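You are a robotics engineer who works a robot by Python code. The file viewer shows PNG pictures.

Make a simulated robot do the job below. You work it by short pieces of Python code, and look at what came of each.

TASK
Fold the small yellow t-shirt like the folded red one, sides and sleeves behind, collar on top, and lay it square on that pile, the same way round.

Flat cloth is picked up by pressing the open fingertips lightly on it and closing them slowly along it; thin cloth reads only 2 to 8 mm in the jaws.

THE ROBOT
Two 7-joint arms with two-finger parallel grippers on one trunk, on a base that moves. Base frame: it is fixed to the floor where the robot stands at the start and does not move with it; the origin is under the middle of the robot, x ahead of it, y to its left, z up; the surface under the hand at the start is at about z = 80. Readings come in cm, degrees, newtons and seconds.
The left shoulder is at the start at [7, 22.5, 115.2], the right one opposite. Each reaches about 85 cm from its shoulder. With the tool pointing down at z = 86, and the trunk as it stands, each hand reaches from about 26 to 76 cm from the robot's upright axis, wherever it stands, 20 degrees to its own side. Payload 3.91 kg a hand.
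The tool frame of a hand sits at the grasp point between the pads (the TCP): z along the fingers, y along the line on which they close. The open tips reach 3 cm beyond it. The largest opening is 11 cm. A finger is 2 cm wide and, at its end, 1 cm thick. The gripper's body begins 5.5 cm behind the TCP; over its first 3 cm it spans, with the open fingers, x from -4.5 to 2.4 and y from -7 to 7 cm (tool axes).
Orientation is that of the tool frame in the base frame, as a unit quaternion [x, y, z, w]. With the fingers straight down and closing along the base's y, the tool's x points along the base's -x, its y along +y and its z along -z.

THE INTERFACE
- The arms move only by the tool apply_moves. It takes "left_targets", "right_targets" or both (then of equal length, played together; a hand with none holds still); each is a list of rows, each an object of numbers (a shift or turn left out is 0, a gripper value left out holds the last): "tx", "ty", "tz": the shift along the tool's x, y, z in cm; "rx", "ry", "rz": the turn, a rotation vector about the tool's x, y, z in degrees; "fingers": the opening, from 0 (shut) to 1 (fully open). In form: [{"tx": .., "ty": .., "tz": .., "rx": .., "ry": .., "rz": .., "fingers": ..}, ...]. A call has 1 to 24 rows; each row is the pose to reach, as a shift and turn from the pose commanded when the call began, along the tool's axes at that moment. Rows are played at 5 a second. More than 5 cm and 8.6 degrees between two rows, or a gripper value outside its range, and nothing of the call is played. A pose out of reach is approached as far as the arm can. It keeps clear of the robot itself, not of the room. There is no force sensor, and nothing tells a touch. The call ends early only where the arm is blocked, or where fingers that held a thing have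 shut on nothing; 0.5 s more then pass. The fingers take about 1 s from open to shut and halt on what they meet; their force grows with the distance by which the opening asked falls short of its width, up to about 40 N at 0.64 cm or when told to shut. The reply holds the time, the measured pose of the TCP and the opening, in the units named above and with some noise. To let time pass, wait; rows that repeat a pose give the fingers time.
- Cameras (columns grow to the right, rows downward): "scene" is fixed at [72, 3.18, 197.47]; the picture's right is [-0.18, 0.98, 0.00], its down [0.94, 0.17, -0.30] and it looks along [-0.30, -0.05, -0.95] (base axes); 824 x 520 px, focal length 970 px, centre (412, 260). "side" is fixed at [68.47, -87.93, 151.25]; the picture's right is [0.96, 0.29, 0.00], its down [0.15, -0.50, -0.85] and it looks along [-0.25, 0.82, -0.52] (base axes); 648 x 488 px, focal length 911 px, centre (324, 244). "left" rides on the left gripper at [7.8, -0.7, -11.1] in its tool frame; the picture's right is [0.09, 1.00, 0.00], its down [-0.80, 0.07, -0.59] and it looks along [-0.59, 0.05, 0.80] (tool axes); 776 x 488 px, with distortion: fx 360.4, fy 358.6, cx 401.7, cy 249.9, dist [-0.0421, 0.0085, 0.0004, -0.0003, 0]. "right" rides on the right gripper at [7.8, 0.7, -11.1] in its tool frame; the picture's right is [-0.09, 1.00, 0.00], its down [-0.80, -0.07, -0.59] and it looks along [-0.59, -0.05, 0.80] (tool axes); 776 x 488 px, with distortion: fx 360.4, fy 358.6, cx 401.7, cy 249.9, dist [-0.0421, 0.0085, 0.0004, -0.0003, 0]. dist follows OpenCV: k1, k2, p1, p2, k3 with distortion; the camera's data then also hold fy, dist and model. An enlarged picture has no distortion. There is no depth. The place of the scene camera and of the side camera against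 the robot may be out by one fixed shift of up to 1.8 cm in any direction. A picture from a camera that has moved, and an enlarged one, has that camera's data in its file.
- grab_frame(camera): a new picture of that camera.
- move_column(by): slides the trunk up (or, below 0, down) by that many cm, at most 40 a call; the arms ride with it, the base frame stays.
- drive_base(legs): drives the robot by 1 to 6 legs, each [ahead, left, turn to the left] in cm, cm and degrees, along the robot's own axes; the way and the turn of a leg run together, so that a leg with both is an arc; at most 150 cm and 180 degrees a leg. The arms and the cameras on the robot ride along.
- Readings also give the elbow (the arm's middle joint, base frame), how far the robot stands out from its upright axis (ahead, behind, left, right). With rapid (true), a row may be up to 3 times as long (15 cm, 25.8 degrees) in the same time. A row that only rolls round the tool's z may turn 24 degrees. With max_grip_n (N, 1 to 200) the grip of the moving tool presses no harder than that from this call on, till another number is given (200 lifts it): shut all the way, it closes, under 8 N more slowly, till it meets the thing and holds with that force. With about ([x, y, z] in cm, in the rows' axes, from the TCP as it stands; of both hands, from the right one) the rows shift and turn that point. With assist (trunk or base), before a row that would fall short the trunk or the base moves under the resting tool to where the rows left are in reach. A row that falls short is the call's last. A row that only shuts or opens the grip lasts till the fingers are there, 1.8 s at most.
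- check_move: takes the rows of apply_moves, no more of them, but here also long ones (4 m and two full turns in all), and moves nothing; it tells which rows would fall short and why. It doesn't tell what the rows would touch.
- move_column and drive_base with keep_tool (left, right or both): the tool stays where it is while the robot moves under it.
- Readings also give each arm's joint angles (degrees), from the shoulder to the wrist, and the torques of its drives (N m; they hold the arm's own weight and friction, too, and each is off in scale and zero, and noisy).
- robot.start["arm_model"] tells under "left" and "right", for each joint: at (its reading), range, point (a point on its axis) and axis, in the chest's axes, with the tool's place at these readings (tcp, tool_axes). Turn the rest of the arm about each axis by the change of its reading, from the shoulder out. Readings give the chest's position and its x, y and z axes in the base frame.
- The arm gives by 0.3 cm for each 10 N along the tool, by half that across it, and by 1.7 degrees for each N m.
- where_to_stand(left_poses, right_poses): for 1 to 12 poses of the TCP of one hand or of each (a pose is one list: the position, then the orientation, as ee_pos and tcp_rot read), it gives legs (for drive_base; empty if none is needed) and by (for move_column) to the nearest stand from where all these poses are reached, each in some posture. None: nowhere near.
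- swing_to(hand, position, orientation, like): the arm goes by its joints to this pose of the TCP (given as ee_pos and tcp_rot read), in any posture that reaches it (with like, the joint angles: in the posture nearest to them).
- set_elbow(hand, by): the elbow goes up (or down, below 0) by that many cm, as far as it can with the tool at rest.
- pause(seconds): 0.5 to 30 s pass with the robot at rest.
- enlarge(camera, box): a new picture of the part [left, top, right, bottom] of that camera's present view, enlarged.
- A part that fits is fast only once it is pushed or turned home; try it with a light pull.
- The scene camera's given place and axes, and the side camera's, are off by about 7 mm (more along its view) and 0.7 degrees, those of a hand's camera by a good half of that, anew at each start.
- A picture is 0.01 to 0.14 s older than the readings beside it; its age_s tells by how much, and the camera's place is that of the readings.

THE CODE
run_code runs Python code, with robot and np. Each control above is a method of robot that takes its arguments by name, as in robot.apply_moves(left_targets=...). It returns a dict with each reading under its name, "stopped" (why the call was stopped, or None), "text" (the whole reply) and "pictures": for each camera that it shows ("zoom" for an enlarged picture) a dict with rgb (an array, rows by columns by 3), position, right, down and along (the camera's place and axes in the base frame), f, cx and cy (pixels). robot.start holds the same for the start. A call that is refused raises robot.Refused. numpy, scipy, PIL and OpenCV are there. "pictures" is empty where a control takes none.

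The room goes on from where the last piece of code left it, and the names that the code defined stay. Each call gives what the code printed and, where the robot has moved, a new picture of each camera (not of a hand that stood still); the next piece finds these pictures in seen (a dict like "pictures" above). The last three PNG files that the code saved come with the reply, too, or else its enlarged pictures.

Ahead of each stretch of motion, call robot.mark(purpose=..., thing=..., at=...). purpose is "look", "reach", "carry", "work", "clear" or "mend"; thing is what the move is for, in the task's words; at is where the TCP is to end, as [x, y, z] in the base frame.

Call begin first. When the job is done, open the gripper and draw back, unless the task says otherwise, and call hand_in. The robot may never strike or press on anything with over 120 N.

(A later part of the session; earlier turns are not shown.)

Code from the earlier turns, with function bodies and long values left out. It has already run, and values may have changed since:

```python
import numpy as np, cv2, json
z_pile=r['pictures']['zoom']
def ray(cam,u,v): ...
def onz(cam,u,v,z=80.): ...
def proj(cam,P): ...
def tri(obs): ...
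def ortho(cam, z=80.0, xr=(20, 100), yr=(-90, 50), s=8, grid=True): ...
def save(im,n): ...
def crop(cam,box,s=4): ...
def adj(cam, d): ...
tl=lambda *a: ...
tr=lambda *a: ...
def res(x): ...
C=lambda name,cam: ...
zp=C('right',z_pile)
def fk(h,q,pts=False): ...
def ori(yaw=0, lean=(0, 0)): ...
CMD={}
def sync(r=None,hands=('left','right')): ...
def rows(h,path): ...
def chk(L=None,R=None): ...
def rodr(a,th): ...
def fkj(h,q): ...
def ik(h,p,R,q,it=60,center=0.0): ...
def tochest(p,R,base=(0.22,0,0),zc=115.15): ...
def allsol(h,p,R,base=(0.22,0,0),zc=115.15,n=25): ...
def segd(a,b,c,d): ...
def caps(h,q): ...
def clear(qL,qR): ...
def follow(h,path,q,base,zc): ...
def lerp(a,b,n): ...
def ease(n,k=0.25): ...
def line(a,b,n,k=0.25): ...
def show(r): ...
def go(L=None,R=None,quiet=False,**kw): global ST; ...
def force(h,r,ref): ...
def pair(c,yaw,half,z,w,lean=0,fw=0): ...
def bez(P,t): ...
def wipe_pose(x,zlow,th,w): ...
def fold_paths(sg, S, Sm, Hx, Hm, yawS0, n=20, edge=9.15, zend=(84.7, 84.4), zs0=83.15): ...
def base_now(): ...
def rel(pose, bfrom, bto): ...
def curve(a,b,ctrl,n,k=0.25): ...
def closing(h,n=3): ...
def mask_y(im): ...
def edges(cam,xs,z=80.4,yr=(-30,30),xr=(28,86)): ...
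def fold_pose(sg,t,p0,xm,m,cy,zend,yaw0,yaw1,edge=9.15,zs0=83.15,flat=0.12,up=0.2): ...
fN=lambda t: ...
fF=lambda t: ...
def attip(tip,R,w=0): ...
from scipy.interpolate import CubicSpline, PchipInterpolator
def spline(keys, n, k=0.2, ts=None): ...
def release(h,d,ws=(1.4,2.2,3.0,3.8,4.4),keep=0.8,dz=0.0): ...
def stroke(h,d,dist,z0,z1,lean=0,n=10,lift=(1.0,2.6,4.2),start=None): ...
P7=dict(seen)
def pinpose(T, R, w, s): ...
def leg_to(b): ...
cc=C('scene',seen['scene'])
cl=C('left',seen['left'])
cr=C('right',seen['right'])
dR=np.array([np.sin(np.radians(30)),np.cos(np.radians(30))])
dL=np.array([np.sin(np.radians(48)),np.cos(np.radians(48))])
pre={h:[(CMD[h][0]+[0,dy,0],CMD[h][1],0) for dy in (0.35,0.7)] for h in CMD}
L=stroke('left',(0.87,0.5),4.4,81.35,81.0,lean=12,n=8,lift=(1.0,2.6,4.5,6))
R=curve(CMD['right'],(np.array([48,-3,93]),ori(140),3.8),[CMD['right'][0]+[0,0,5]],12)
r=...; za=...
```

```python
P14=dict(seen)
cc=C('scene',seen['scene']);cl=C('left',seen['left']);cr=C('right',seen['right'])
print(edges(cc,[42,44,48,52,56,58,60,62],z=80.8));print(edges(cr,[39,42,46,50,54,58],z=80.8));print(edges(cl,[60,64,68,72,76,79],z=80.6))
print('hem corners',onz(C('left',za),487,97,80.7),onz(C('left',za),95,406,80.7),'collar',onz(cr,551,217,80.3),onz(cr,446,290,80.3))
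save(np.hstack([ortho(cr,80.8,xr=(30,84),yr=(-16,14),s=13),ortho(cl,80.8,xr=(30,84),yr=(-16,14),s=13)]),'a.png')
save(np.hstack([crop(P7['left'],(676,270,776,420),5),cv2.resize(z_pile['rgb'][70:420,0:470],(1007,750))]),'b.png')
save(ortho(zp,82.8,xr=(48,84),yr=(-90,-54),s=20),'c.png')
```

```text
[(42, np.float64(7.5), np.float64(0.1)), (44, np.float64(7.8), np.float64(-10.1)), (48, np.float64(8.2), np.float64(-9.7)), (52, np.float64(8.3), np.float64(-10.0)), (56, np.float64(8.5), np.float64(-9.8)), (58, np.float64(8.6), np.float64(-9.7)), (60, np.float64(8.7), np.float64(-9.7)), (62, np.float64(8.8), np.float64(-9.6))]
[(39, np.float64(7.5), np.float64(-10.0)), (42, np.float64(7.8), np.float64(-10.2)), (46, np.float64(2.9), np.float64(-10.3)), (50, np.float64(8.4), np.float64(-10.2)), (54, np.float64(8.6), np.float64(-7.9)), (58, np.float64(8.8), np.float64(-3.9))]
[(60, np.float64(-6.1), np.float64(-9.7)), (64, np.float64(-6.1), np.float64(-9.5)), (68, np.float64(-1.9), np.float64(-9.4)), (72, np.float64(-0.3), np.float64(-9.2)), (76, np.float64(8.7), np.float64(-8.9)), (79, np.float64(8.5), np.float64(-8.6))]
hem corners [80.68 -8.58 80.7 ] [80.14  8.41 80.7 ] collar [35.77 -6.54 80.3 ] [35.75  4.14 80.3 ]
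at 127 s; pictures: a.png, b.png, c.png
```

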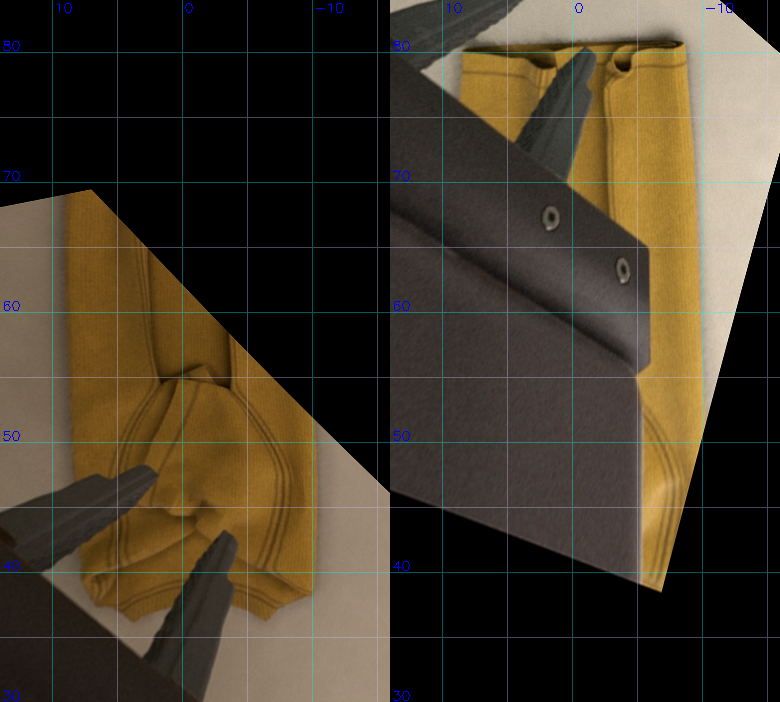

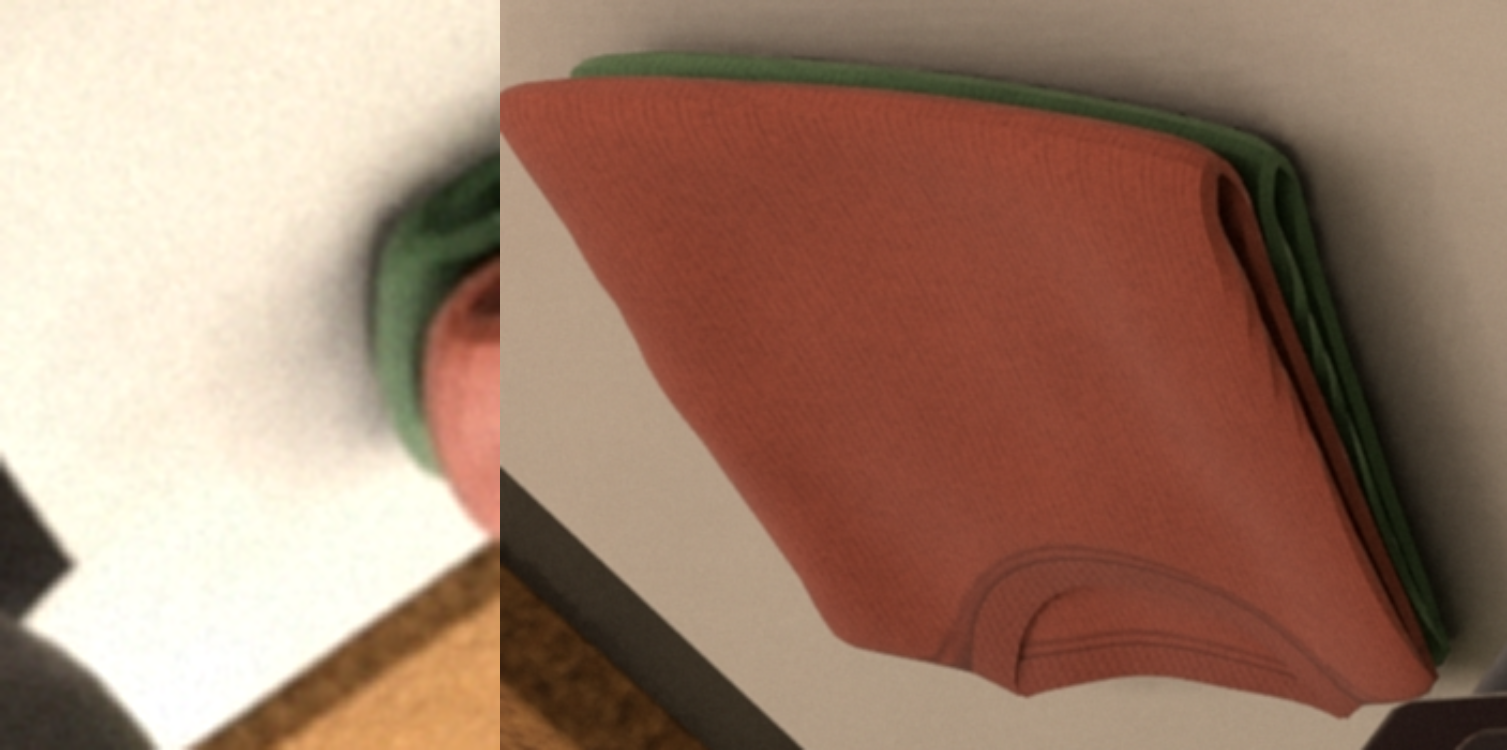

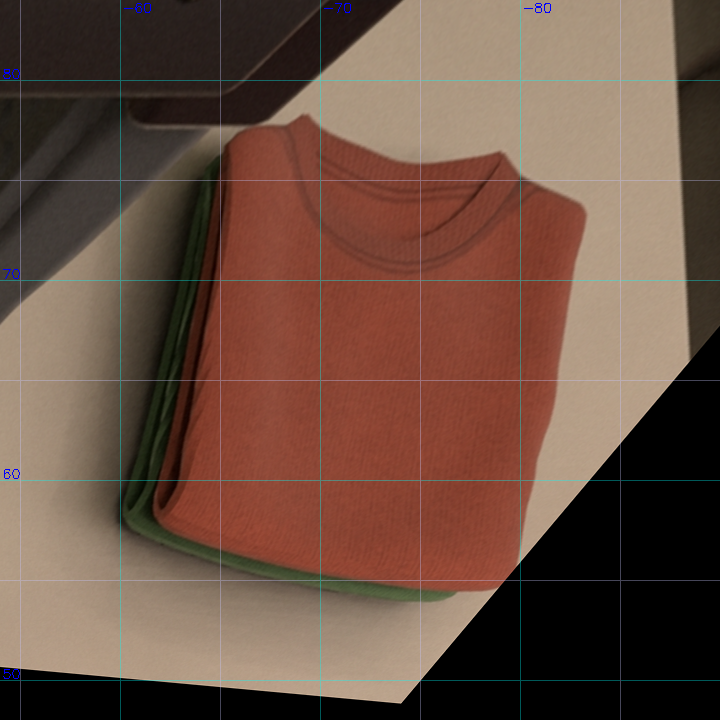

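```python
B3=(12,-1.5,1.8)
robot.mark(purpose='reach',thing='hem end of the yellow t-shirt',at=[77.6,6.8,88])
r=robot.drive_base(legs=[leg_to(B3)]); ST=r; sync(r); show(r)
def pairtip(c,yaw,half,z,w,lean=0,fw=0):
    a,b=pair(c,yaw,half,z,w,lean,fw); return attip(a[0],a[1],w),attip(b[0],b[1],w)
for lean in (0,6,10,14):
    print('lean',lean)
    PP=[pairtip(c,1.8,6.9,z,3.2,lean,fw) for c,z,fw in [((77.8,-0.1),86,0),((77.8,-0.1),80.4,0),((69,-0.4),92,0),((60,-0.6),94.5,0),((51,-0.9),90,0),((42.4,-1.2),84.3,0),((34,-1.4),83,-20)]]
    mid=((np.array([72,12,93]),ori(215),3.2),(np.array([58,-8,94]),ori(130),3.2))
    chk([mid[0]]+[a for a,b in PP],[mid[1]]+[b for a,b in PP])
```

```text
t 129.1 stopped None base [11.57, -1.74, 2.1] chest [12.47, -1.65, 118.17]
  left [73.24, 21.05, 90.52] d [0. 0. 0.] w 3.76 q [106.2, 20.0, -124.5, 68.7, -70.2, 12.6, -66.9] tq [19.96, 0.76, 5.41, -2.3, -0.34, -0.23, 0.12]
  right [42.96, 5.41, 92.96] d [0. 0. 0.] w 3.8 q [112.4, 0.6, -104.5, 113.5, -68.1, 14.7, 39.7] tq [10.87, 2.34, 7.21, -1.98, -0.2, -0.09, 0.11]
lean 0
left hand would fall short: row 3 (row 3: joint 3 at its end (1 is at the shoulder); short by 2.4 cm and 0.0 degrees; the last pose is in reach with the trunk moved by 20.0 cm; with assist the robot looks for a place from which the rows are in reach)
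right hand would fall short: row 2 (row 2: the arm would meet the other arm; short by 2.1 cm and 4.0 degrees; another posture of the arm reaches the last pose; with assist the robot looks for a place from which the rows are in reach)
lean 6
every row is in reach
lean 10
every row is in reach
lean 14
every row is in reach
at 129 s; pictures: scene, right, left, side
```

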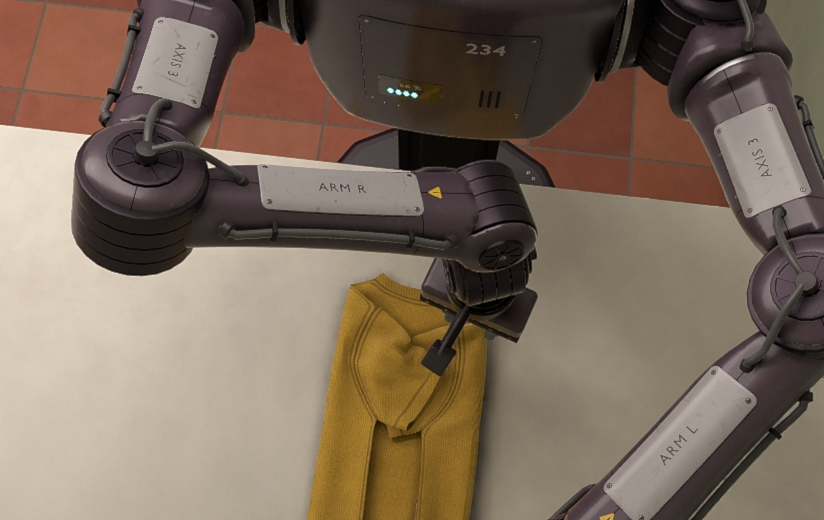

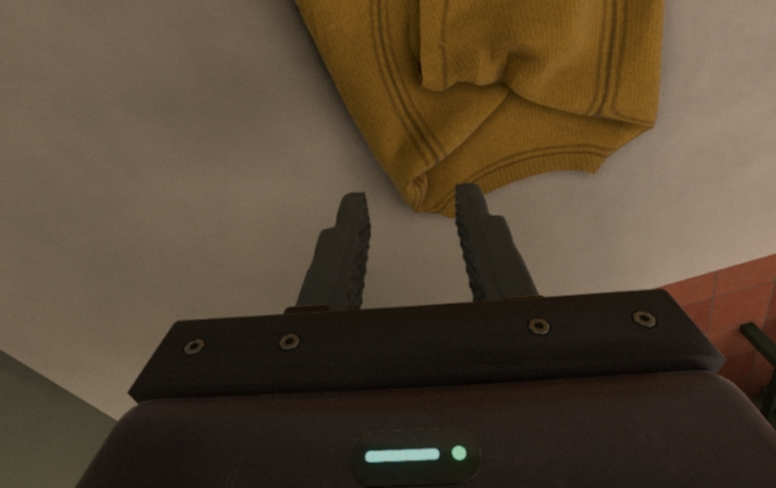

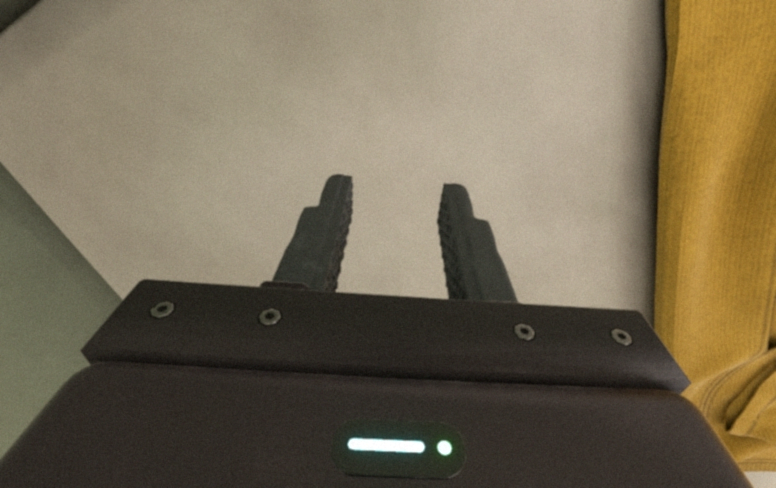

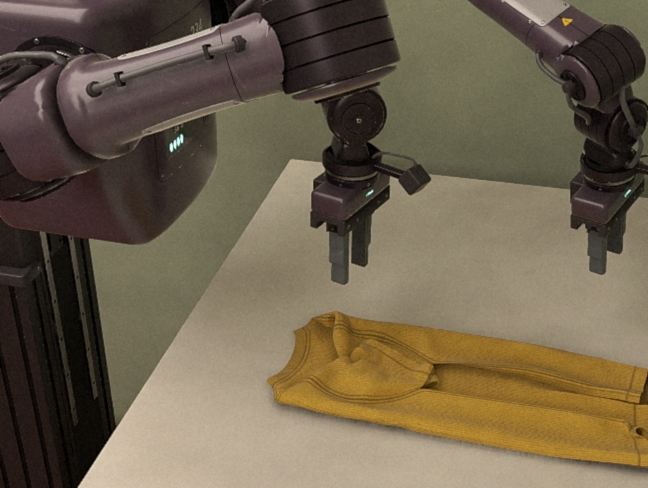

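```python
a,b=pairtip((77.8,-0.1),1.8,6.9,84.5,3.2,8)
L=curve(CMD['left'],a,[(76,16,92)],20,0.2);R=curve(CMD['right'],b,[(55,-13,95),(74,-11,93)],20,0.2)
r=chk(L,R)
if 'fall short' not in r['text']:
    robot.mark(purpose='reach',thing='hem end of the yellow t-shirt',at=list(a[0]))
    r=go(L,R)
```

```text
every row is in reach
t 134.3 stopped None base [11.57, -1.75, 2.1] chest [12.55, -1.81, 118.13]
  left [77.86, 7.02, 87.55] d [ 0.29 -0.19  0.08] w 3.19 q [91.7, -6.7, -125.9, 23.9, -68.8, 39.6, 38.2] tq [20.8, 0.25, 1.41, -3.74, 0.02, 0.22, 0.09]
  right [77.96, -7.5, 87.56] d [-0.07 -0.09  0.09] w 3.19 q [93.4, -2.1, -123.6, 31.0, -68.1, 36.5, 39.9] tq [18.98, -0.85, 3.09, -4.5, 0.05, 0.12, -0.02]
at 134 s; pictures: scene, right, left, side
```

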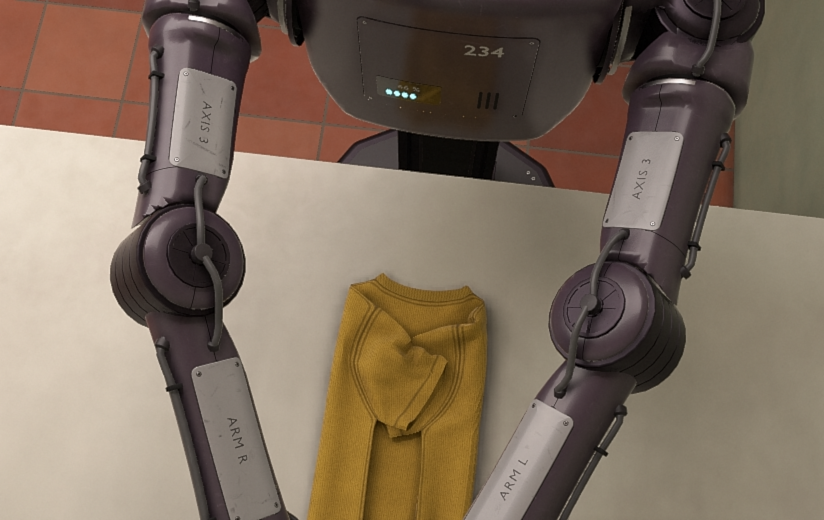

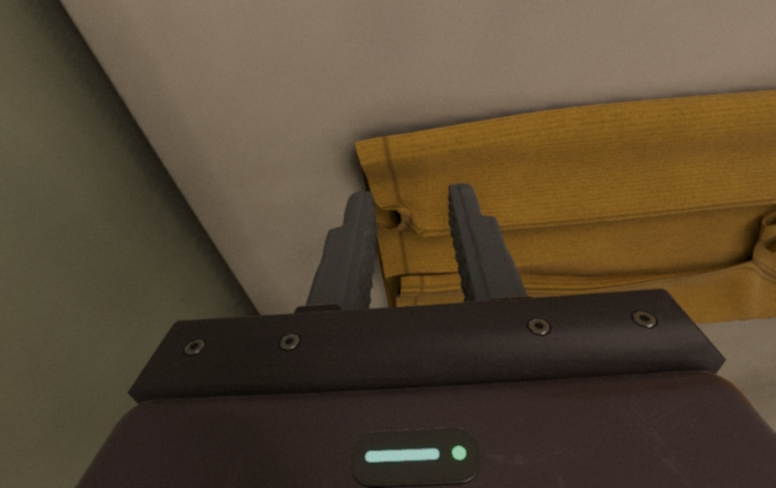

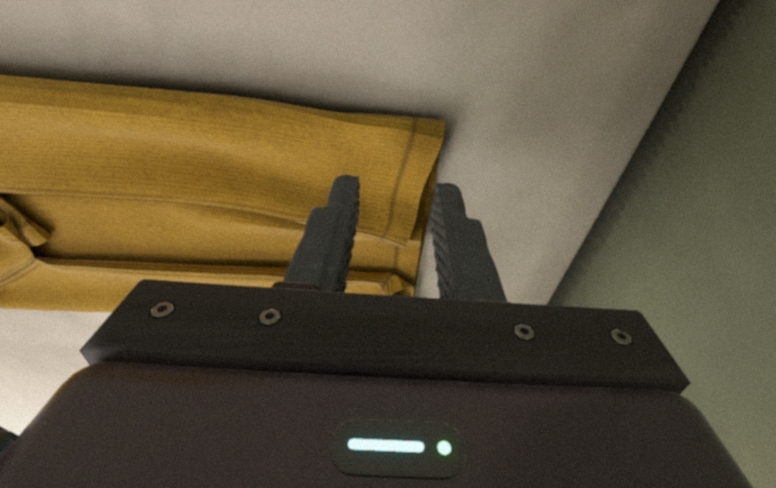

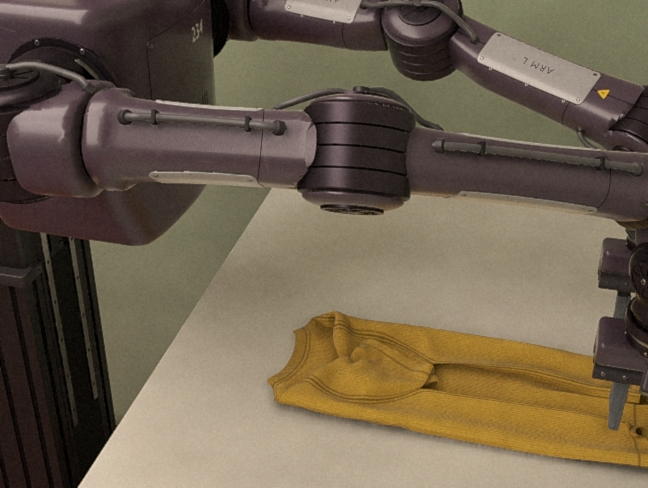

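```python
P15=dict(seen)
cl=C('left',seen['left']);cr=C('right',seen['right'])
print('L',onz(cl,445,121,81),onz(cl,436,165,81.2),onz(cl,422,250,80.4),'R',onz(cr,356,142,81),onz(cr,366,178,81.2),onz(cr,386,275,80.4))
save(np.hstack([ortho(cl,81,xr=(68,84),yr=(-4,12),s=30),ortho(cr,81,xr=(68,84),yr=(-12,4),s=30)]),'a.png')
w={h:CMD[h][2] for h in CMD}; sync(ST)
```

```text
L [79.93  8.97 81.  ] [79.92  6.68 81.2 ] [80.37 -0.28 80.4 ] R [80.35 -8.69 81.  ] [80.1  -6.72 81.2 ] [79.85  1.84 80.4 ]
at 134 s; pictures: a.png
```

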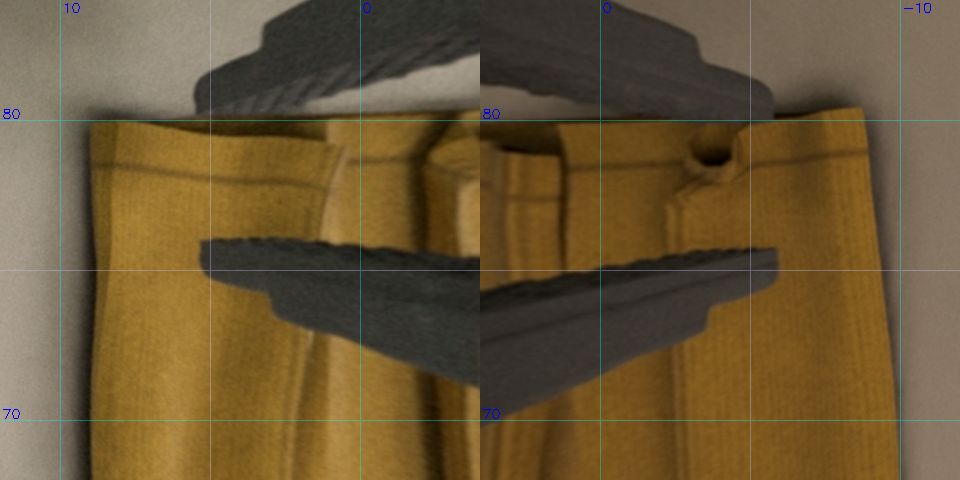

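```python
hc=(77.6,0.05);hh=7.05
a,b=pairtip(hc,1.8,hh,80.42,3.2,8)
L=curve(CMD['left'],a,[a[0]+[0,0,2]],7);R=curve(CMD['right'],b,[b[0]+[0,0,2]],7)
r=chk(L,R)
robot.mark(purpose='reach',thing='hem end of the yellow t-shirt',at=list(a[0]))
ref=ST; r=go(L,R); print(force('left',r,ref),force('right',r,ref))
dz=[r[h+'_ee_pos'][2]-CMD[h][0][2] for h in('left','right')]; print(dz)
if all(0.08<d<0.4 for d in dz):
    robot.mark(purpose='work',thing='pinch the hem end of the yellow t-shirt',at=list(a[0]))
    r=go(closing('left',4),closing('right',4))
robot.enlarge(camera='right',box=[300,100,520,300]);robot.enlarge(camera='left',box=[290,100,510,300])
```

```text
every row is in reach
t 136.0 stopped None base [11.57, -1.75, 2.1] chest [12.46, -1.78, 118.15]
  left [77.28, 7.56, 83.46] d [-0.09  0.05  0.07] w 3.19 q [87.5, -5.6, -124.5, 24.0, -65.7, 35.9, 38.4] tq [19.88, 0.63, 1.56, -2.55, -0.05, 0.13, 0.07]
  right [77.86, -7.34, 83.57] d [0.03 0.07 0.18] w 3.19 q [88.4, -4.5, -126.3, 26.1, -64.2, 37.3, 40.2] tq [17.29, -1.14, 2.13, -4.13, 0.03, 0.17, 0.06]
[ 1.6  -0.31  0.89] [-0.25  0.02  3.16]
[np.float64(0.06919579377527896), np.float64(0.1791957937752784)]
at 136 s; pictures: scene, right, left, side, 148_zoom.png, 149_zoom.png
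```

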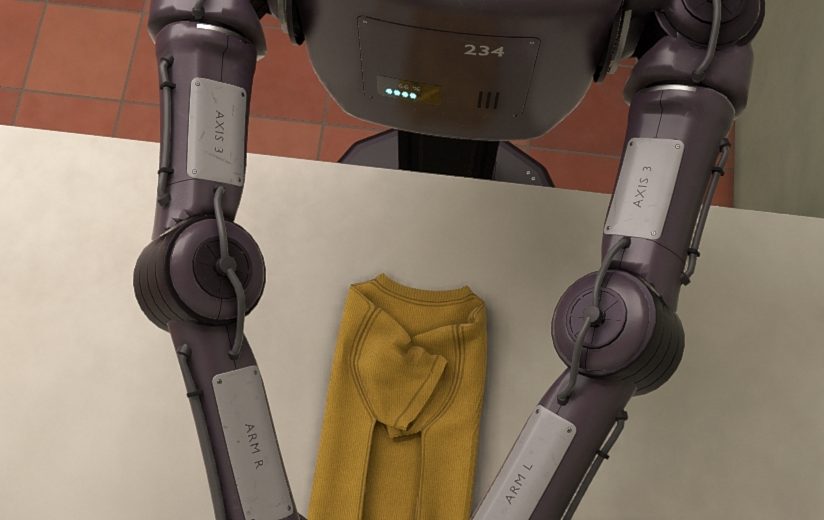

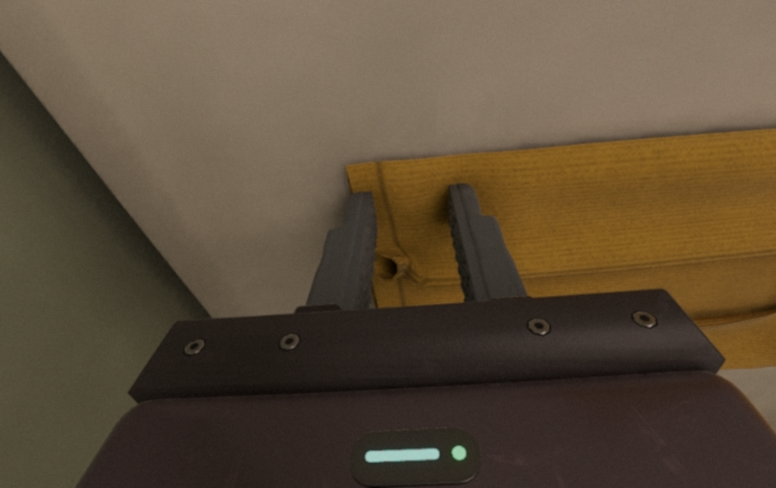

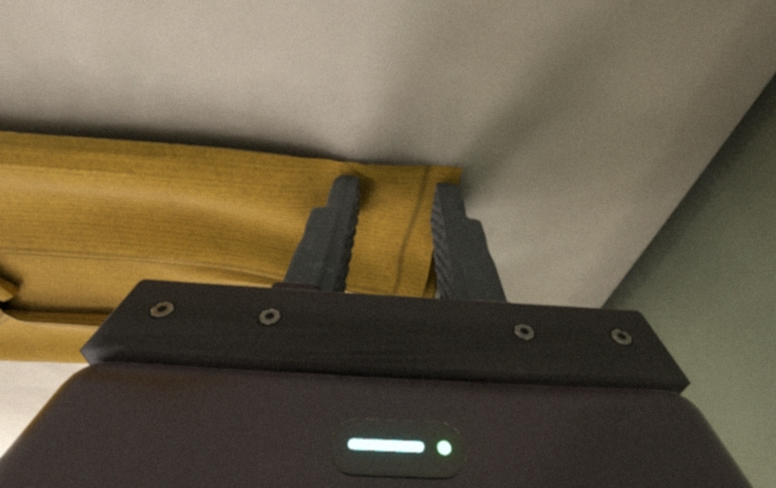

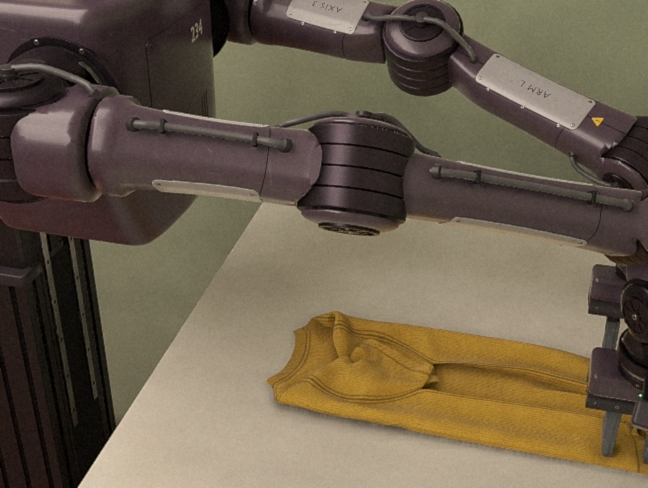

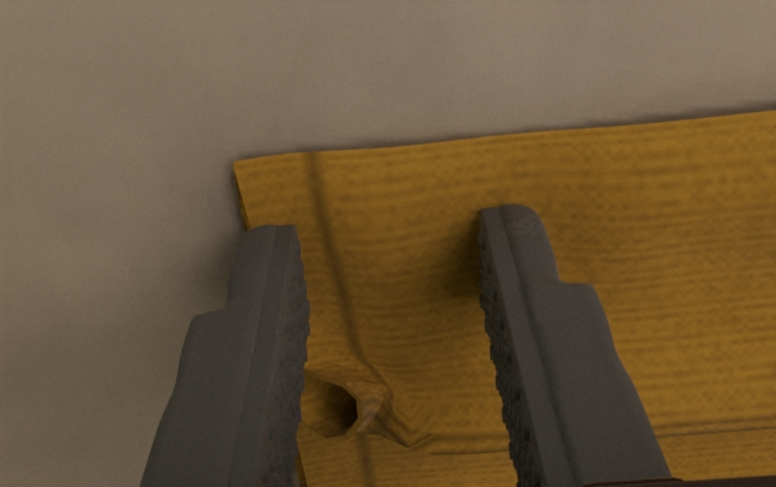

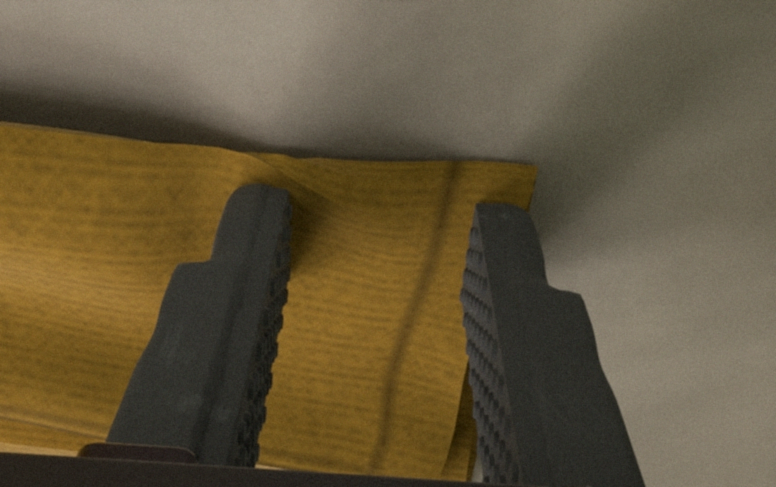

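```python
robot.mark(purpose='work',thing='pinch the hem end of the yellow t-shirt',at=list(CMD['left'][0]))
def press_close(h,dz,n=4):
    p,R,w0=CMD[h]; p=p-[0,0,dz]; return [(p,R,w0)]+[(p,R,w) for w in list(np.linspace(w0,1.3,n+1)[1:])+[0]]
r=go(press_close('left',0.2),press_close('right',0.1)); print(force('left',r,ref),force('right',r,ref))
robot.enlarge(camera='right',box=[300,100,520,300]);robot.enlarge(camera='left',box=[290,100,510,300])
```

```text
t 139.7 stopped None base [11.57, -1.75, 2.1] chest [12.38, -1.78, 118.14]
  left [77.32, 7.52, 83.44] d [-0.05  0.01  0.25] w 0.42 q [86.8, -7.6, -127.7, 20.8, -65.4, 39.5, 38.6] tq [18.0, 0.17, 0.83, -2.48, -0.06, 0.03, 0.1]
  right [77.91, -7.36, 83.5] d [0.08 0.05 0.21] w 0.23 q [88.2, -5.2, -127.5, 25.0, -63.9, 38.2, 40.3] tq [15.89, -1.31, 2.09, -3.41, -0.12, 0.08, 0.07]
[0.42 0.02 4.75] [ 0.43 -0.16  5.18]
at 140 s; pictures: scene, right, left, side, 152_zoom.png, 153_zoom.png
```

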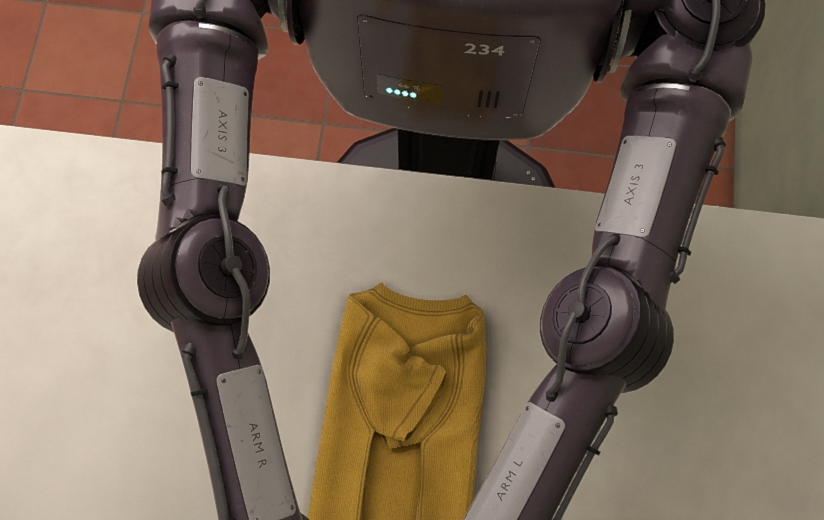

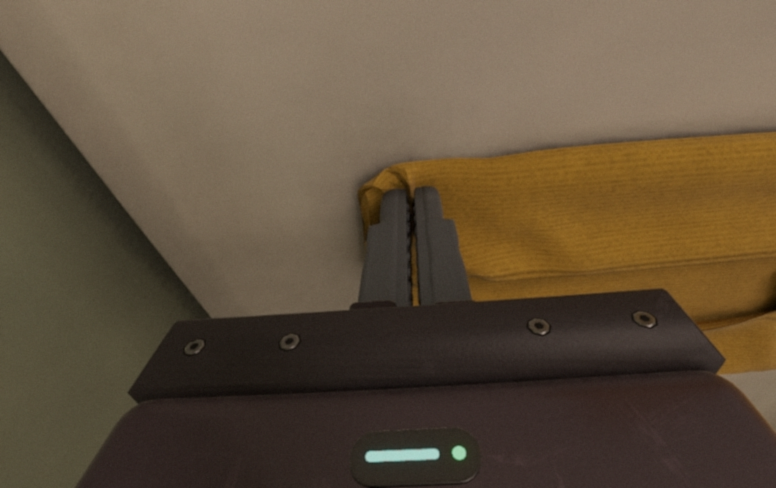

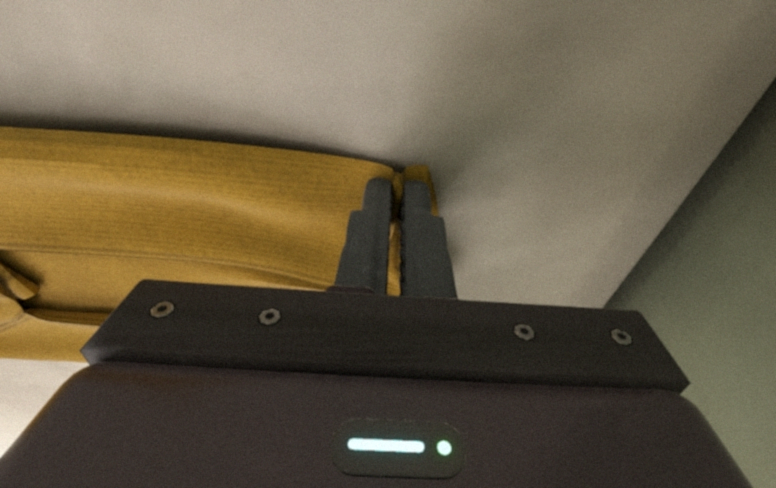

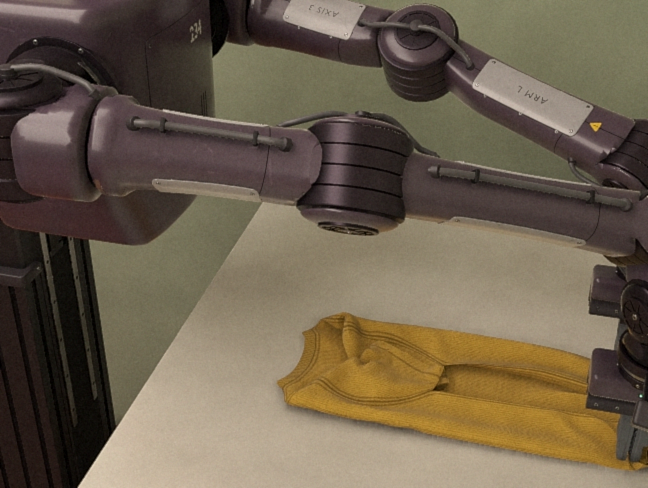

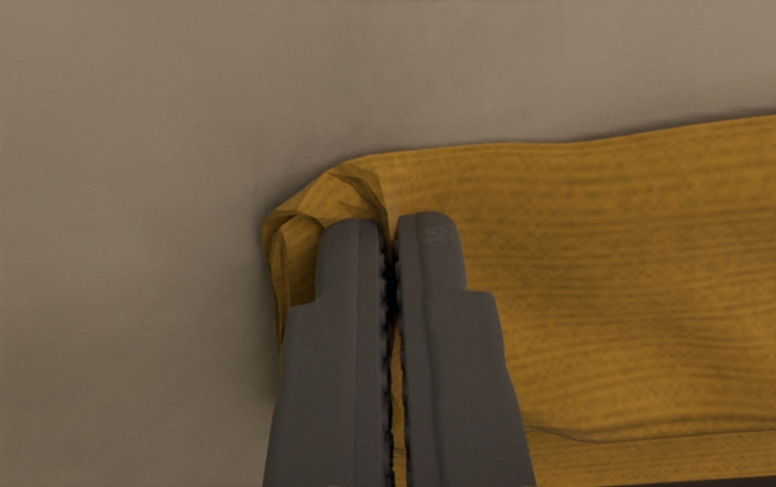

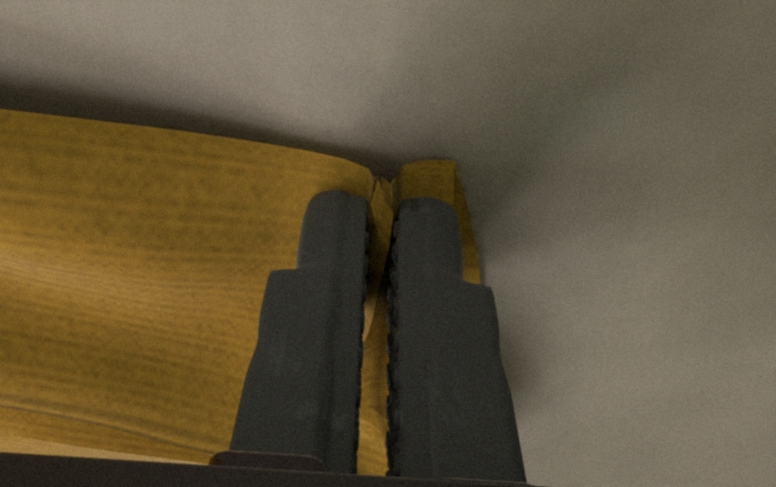

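```python
def cy(x): return 0.05+(x-77.6)*0.031
def hf(x,z,fw=0,w=0,lean=8): return pairtip((x,cy(x)),1.8,hh,z,w,lean,fw)
def hpath(keys,n,k=0.2):
    K=np.array(keys,float); d=np.r_[0,np.cumsum(np.linalg.norm(np.diff(K[:,:2],axis=0),axis=1))]
    f=PchipInterpolator(d/d[-1],K,axis=0); PP=[hf(*v) for v in f(np.clip(ease(n,k),0,1))]
    return [a for a,b in PP],[b for a,b in PP]
L,R=hpath([(77.6,80.3),(77.2,83),(75.3,86.5),(72.5,89.5)],10)
r=chk(L,R)
if 'fall short' not in r['text']:
    robot.mark(purpose='work',thing='fold the yellow t-shirt in half',at=list(L[-1][0]))
    r=go(L,R)
    robot.enlarge(camera='right',box=[300,100,560,320]);robot.enlarge(camera='left',box=[250,100,510,320]);robot.enlarge(camera='side',box=[450,270,648,488])
```

```text
every row is in reach
t 142.9 stopped None base [11.57, -1.75, 2.1] chest [12.53, -1.76, 118.18]
  left [71.99, 7.59, 92.43] d [-0.28  0.23 -0.04] w 0.42 q [101.6, 13.1, -111.8, 61.9, -71.7, 24.0, 51.1] tq [19.82, 1.27, 5.86, -1.39, -0.04, 0.04, 0.14]
  right [72.74, -7.45, 92.41] d [ 0.01  0.12 -0.06] w 0.23 q [100.3, 13.4, -109.5, 60.6, -73.6, 22.2, 49.0] tq [17.45, -0.91, 6.32, -3.38, 0.13, -0.01, 0.0]
at 143 s; pictures: scene, right, left, side, 157_zoom.png, 158_zoom.png, 159_zoom.png
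```

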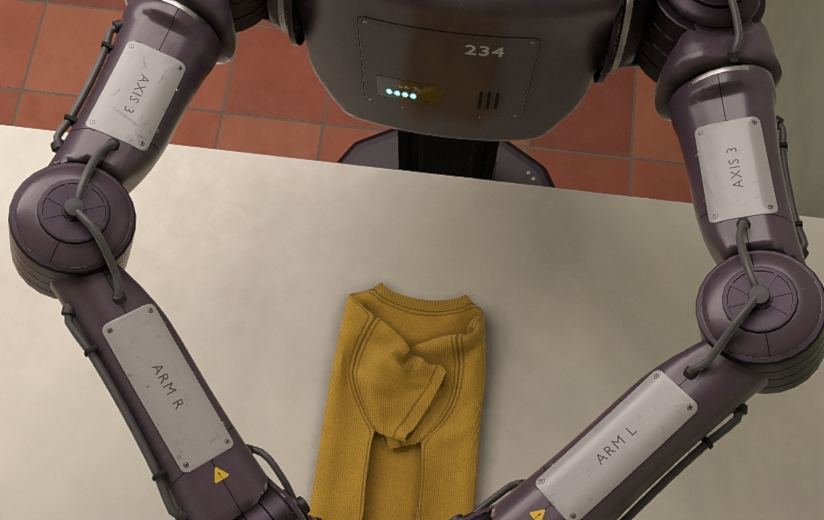

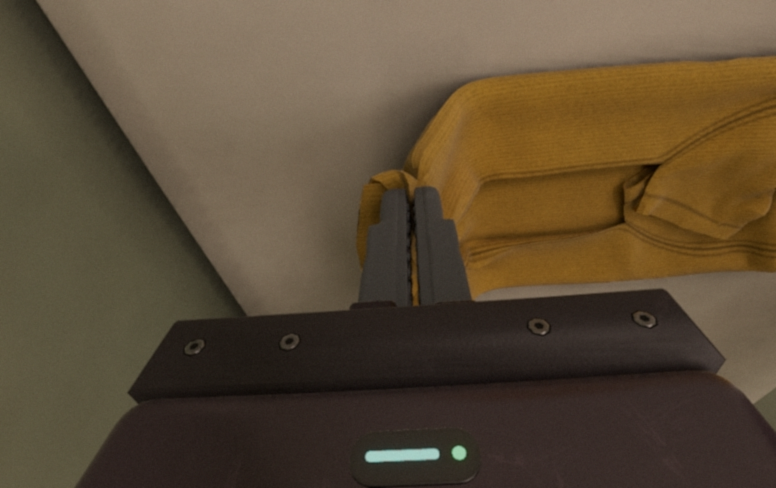

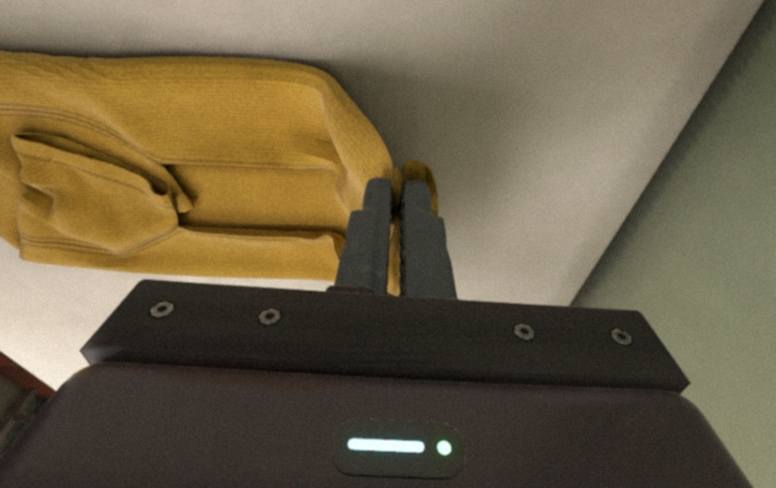

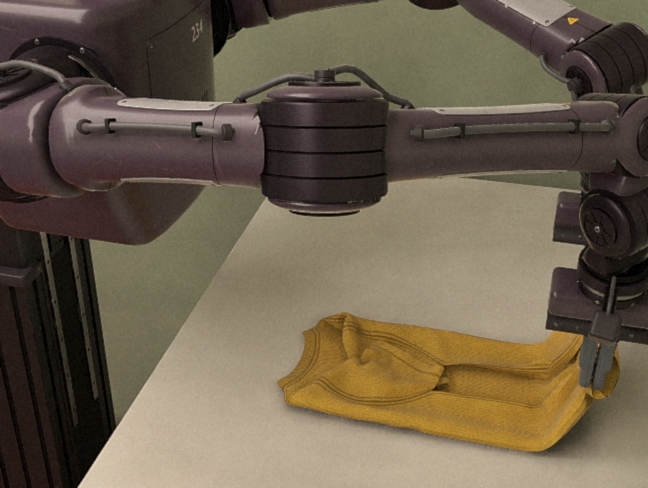

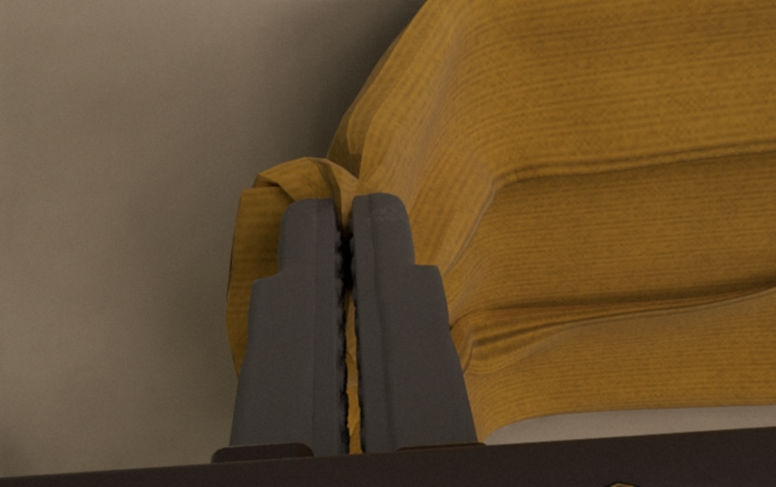

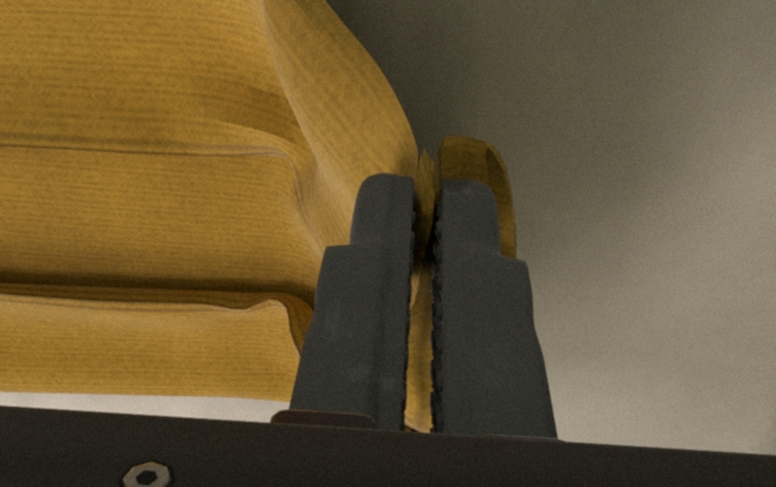

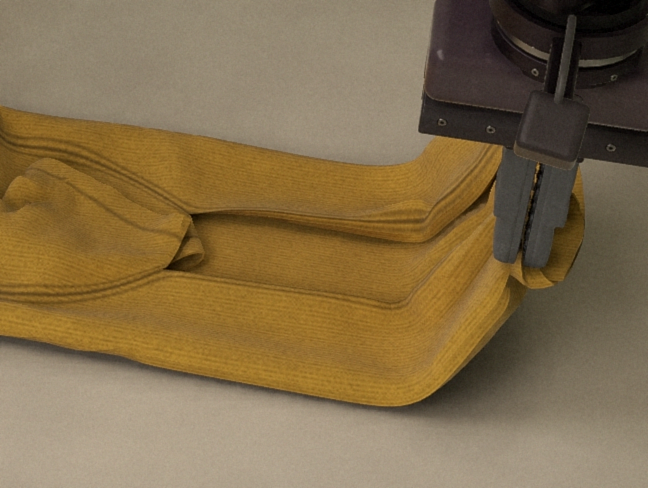

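```python
CMD['left'][0]=CMD['left'][0]+[-0.24,0.17,0]
cc=C('scene',seen['scene']);print('collar',onz(cc,380,282,80.3),onz(cc,467,294,80.3))
L,R=hpath([(72.5,89.5,0),(67.5,93,0),(61,94.3,0),(53,90.3,0),(45.3,84.3,0)],20)
r=chk(L,R)
if 'fall short' not in r['text']:
    robot.mark(purpose='work',thing='fold the yellow t-shirt in half',at=list(L[-1][0]))
    r=go(L,R)
    zb=robot.enlarge(camera='side',box=[260,280,520,470])['pictures']['zoom']
```

```text
collar [37.36 -6.5  80.3 ] [36.99  4.46 80.3 ]
every row is in reach
t 147.4 stopped None base [11.57, -1.75, 2.1] chest [12.32, -1.79, 118.14]
  left [44.92, 6.57, 87.29] d [-0.15  0.06  0.02] w 0.42 q [101.5, 34.7, -112.2, 128.5, -64.0, -2.3, 91.3] tq [12.06, 0.88, 5.57, 1.21, 0.12, 0.09, 0.07]
  right [45.52, -8.32, 87.2] d [-0.01  0.1  -0.07] w 0.23 q [100.7, 35.7, -111.6, 128.6, -64.8, -2.9, 90.5] tq [10.57, -1.33, 6.24, 0.14, 0.08, -0.06, 0.04]
at 147 s; pictures: scene, right, left, side, 163_zoom.png
```

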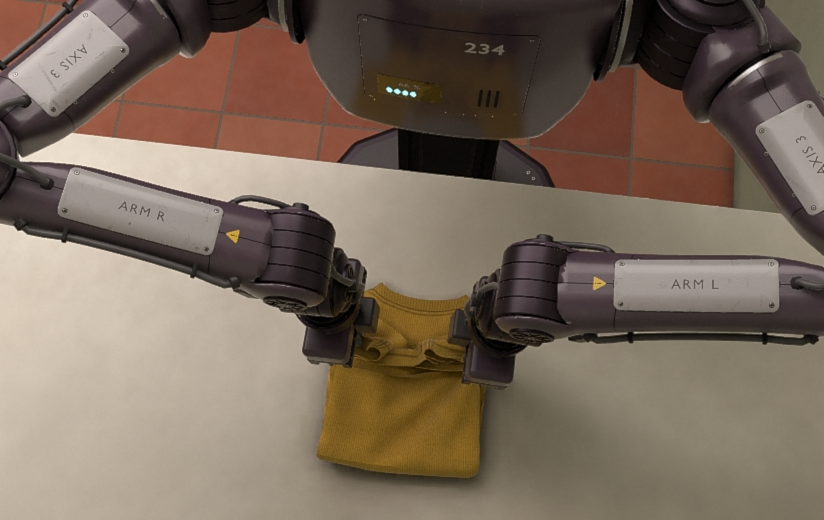

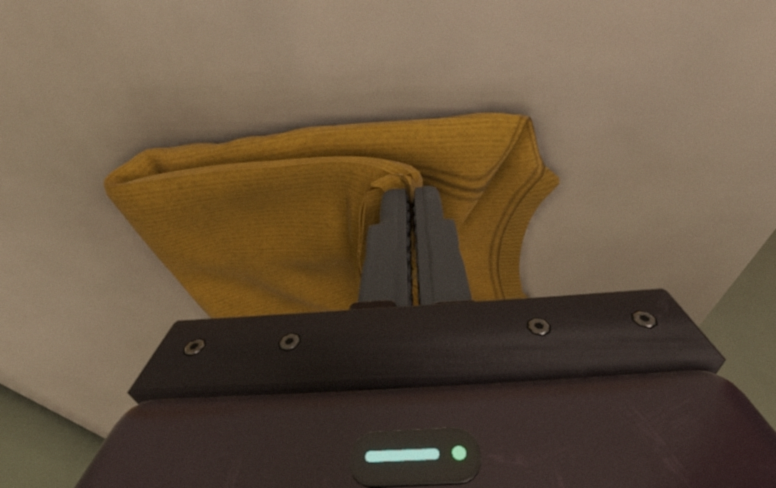

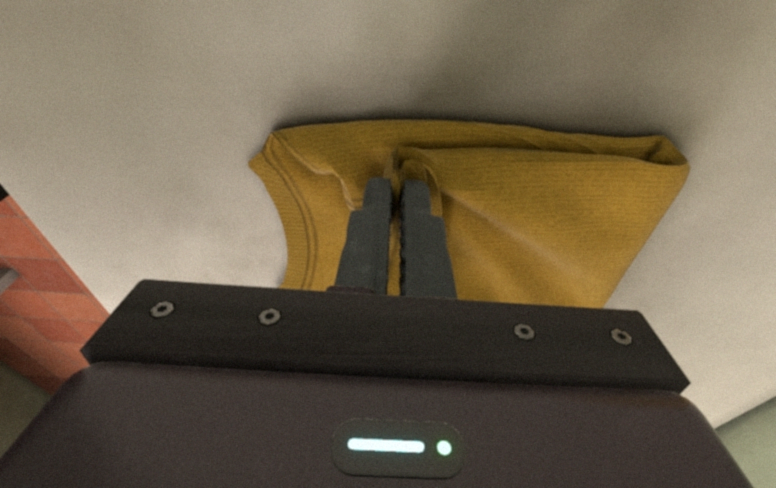

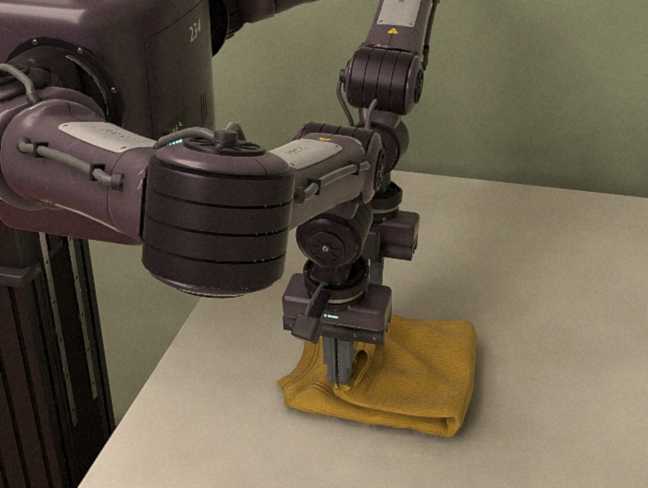

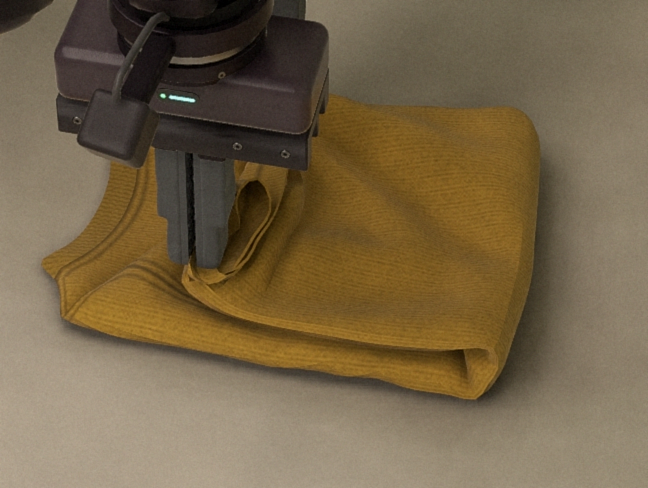

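```python
P16=dict(seen)
cc=C('scene',seen['scene']);cl=C('left',seen['left']);cr=C('right',seen['right']);cs=C('side',zb)
print('fold corners',tri([(cc,318,456),(cr,106,183),(cs,497,358)]),tri([(cc,476,476),(cl,689,166),(cs,533,120)]))
print('collar',onz(cr,559,180,80.3),onz(cl,249,163,80.3),onz(cc,380,282,80.3))
save(np.hstack([ortho(cc,82,xr=(32,64),yr=(-14,12),s=18),ortho(cr,81.5,xr=(32,64),yr=(-14,12),s=18),ortho(cl,81.5,xr=(32,64),yr=(-14,12),s=18)]),'a.png')
```

```text
fold corners (array([59.87, -9.41, 82.62]), [0.13594467428351845, 0.11670253156957869, 0.05291790894118989]) (array([58.68,  8.88, 82.42]), [0.31332227273851454, 0.23064080366293732, 0.21592952722164216])
collar [37.15 -6.45 80.3 ] [37.1   4.66 80.3 ] [37.36 -6.5  80.3 ]
at 147 s; pictures: a.png
```

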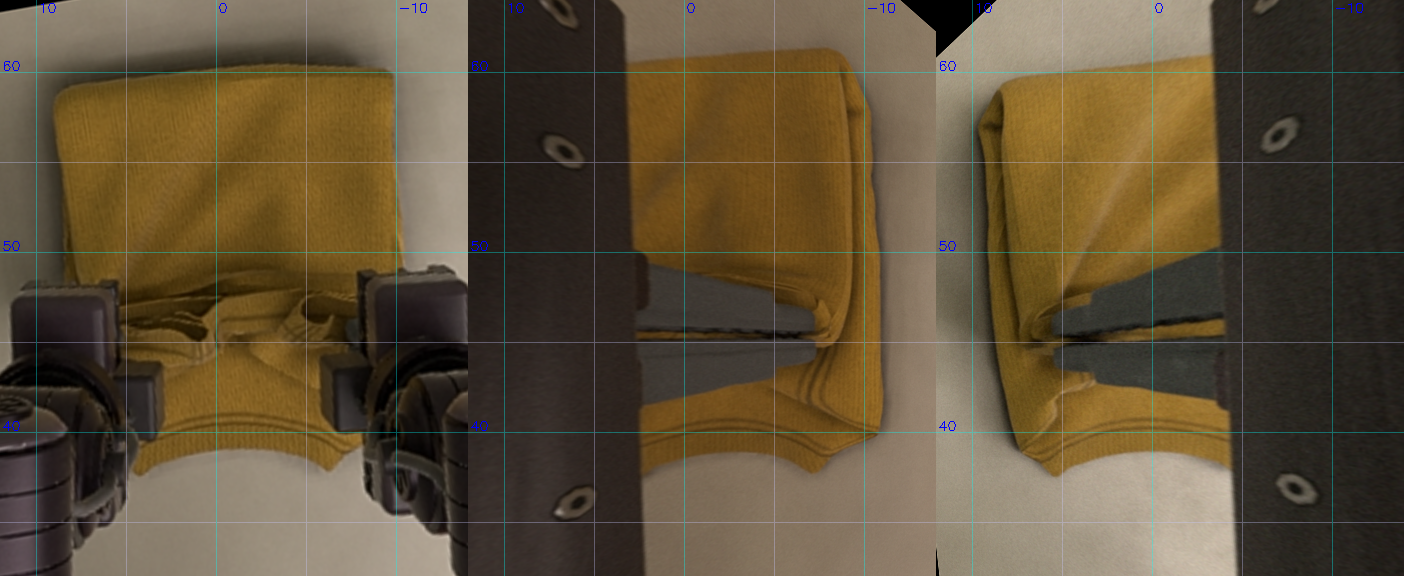

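```python
aL=CMD['left'];aR=CMD['right']
L=line(aL,(aL[0]+[-0.3,0,-0.9],aL[1],0),5);R=line(aR,(aR[0]+[-2.0,-0.1,-0.9],aR[1],0),5)
def rel_rows(pose,d,ws,keep=0.6):
    p,Rr,_=pose; d=np.array([*d,0.]); return [(p+d*keep*(w-0.4)/2,Rr,w) for w in ws]
L+=rel_rows(L[-1],(-1,-0.03),(1.4,2.2,3.0,3.8,4.6));R+=rel_rows(R[-1],(-1,-0.03),(1.4,2.2,3.0,3.8,4.6))
r=chk(L,R)
if 'fall short' not in r['text']:
    robot.mark(purpose='work',thing='fold the yellow t-shirt in half',at=list(L[4][0]))
    r=go(L,R)
    zb=robot.enlarge(camera='side',box=[260,280,520,470])['pictures']['zoom']
    zc_=robot.enlarge(camera='scene',box=[280,260,540,500])['pictures']['zoom']
```

```text
every row is in reach
t 149.9 stopped None base [11.57, -1.75, 2.1] chest [12.3, -1.79, 118.14]
  left [43.4, 6.5, 86.36] d [-0.11  0.03 -0.01] w 4.64 q [99.9, 34.4, -112.8, 130.4, -63.7, -5.3, 92.9] tq [11.84, -0.07, 5.66, 1.41, 0.12, 0.1, 0.07]
  right [42.31, -8.51, 86.36] d [ 0.04  0.04 -0.01] w 4.64 q [98.8, 35.6, -112.1, 133.4, -64.9, -6.9, 94.5] tq [9.3, -1.4, 5.99, 0.25, 0.2, -0.1, 0.07]
at 150 s; pictures: scene, right, left, side, 167_zoom.png, 168_zoom.png
```

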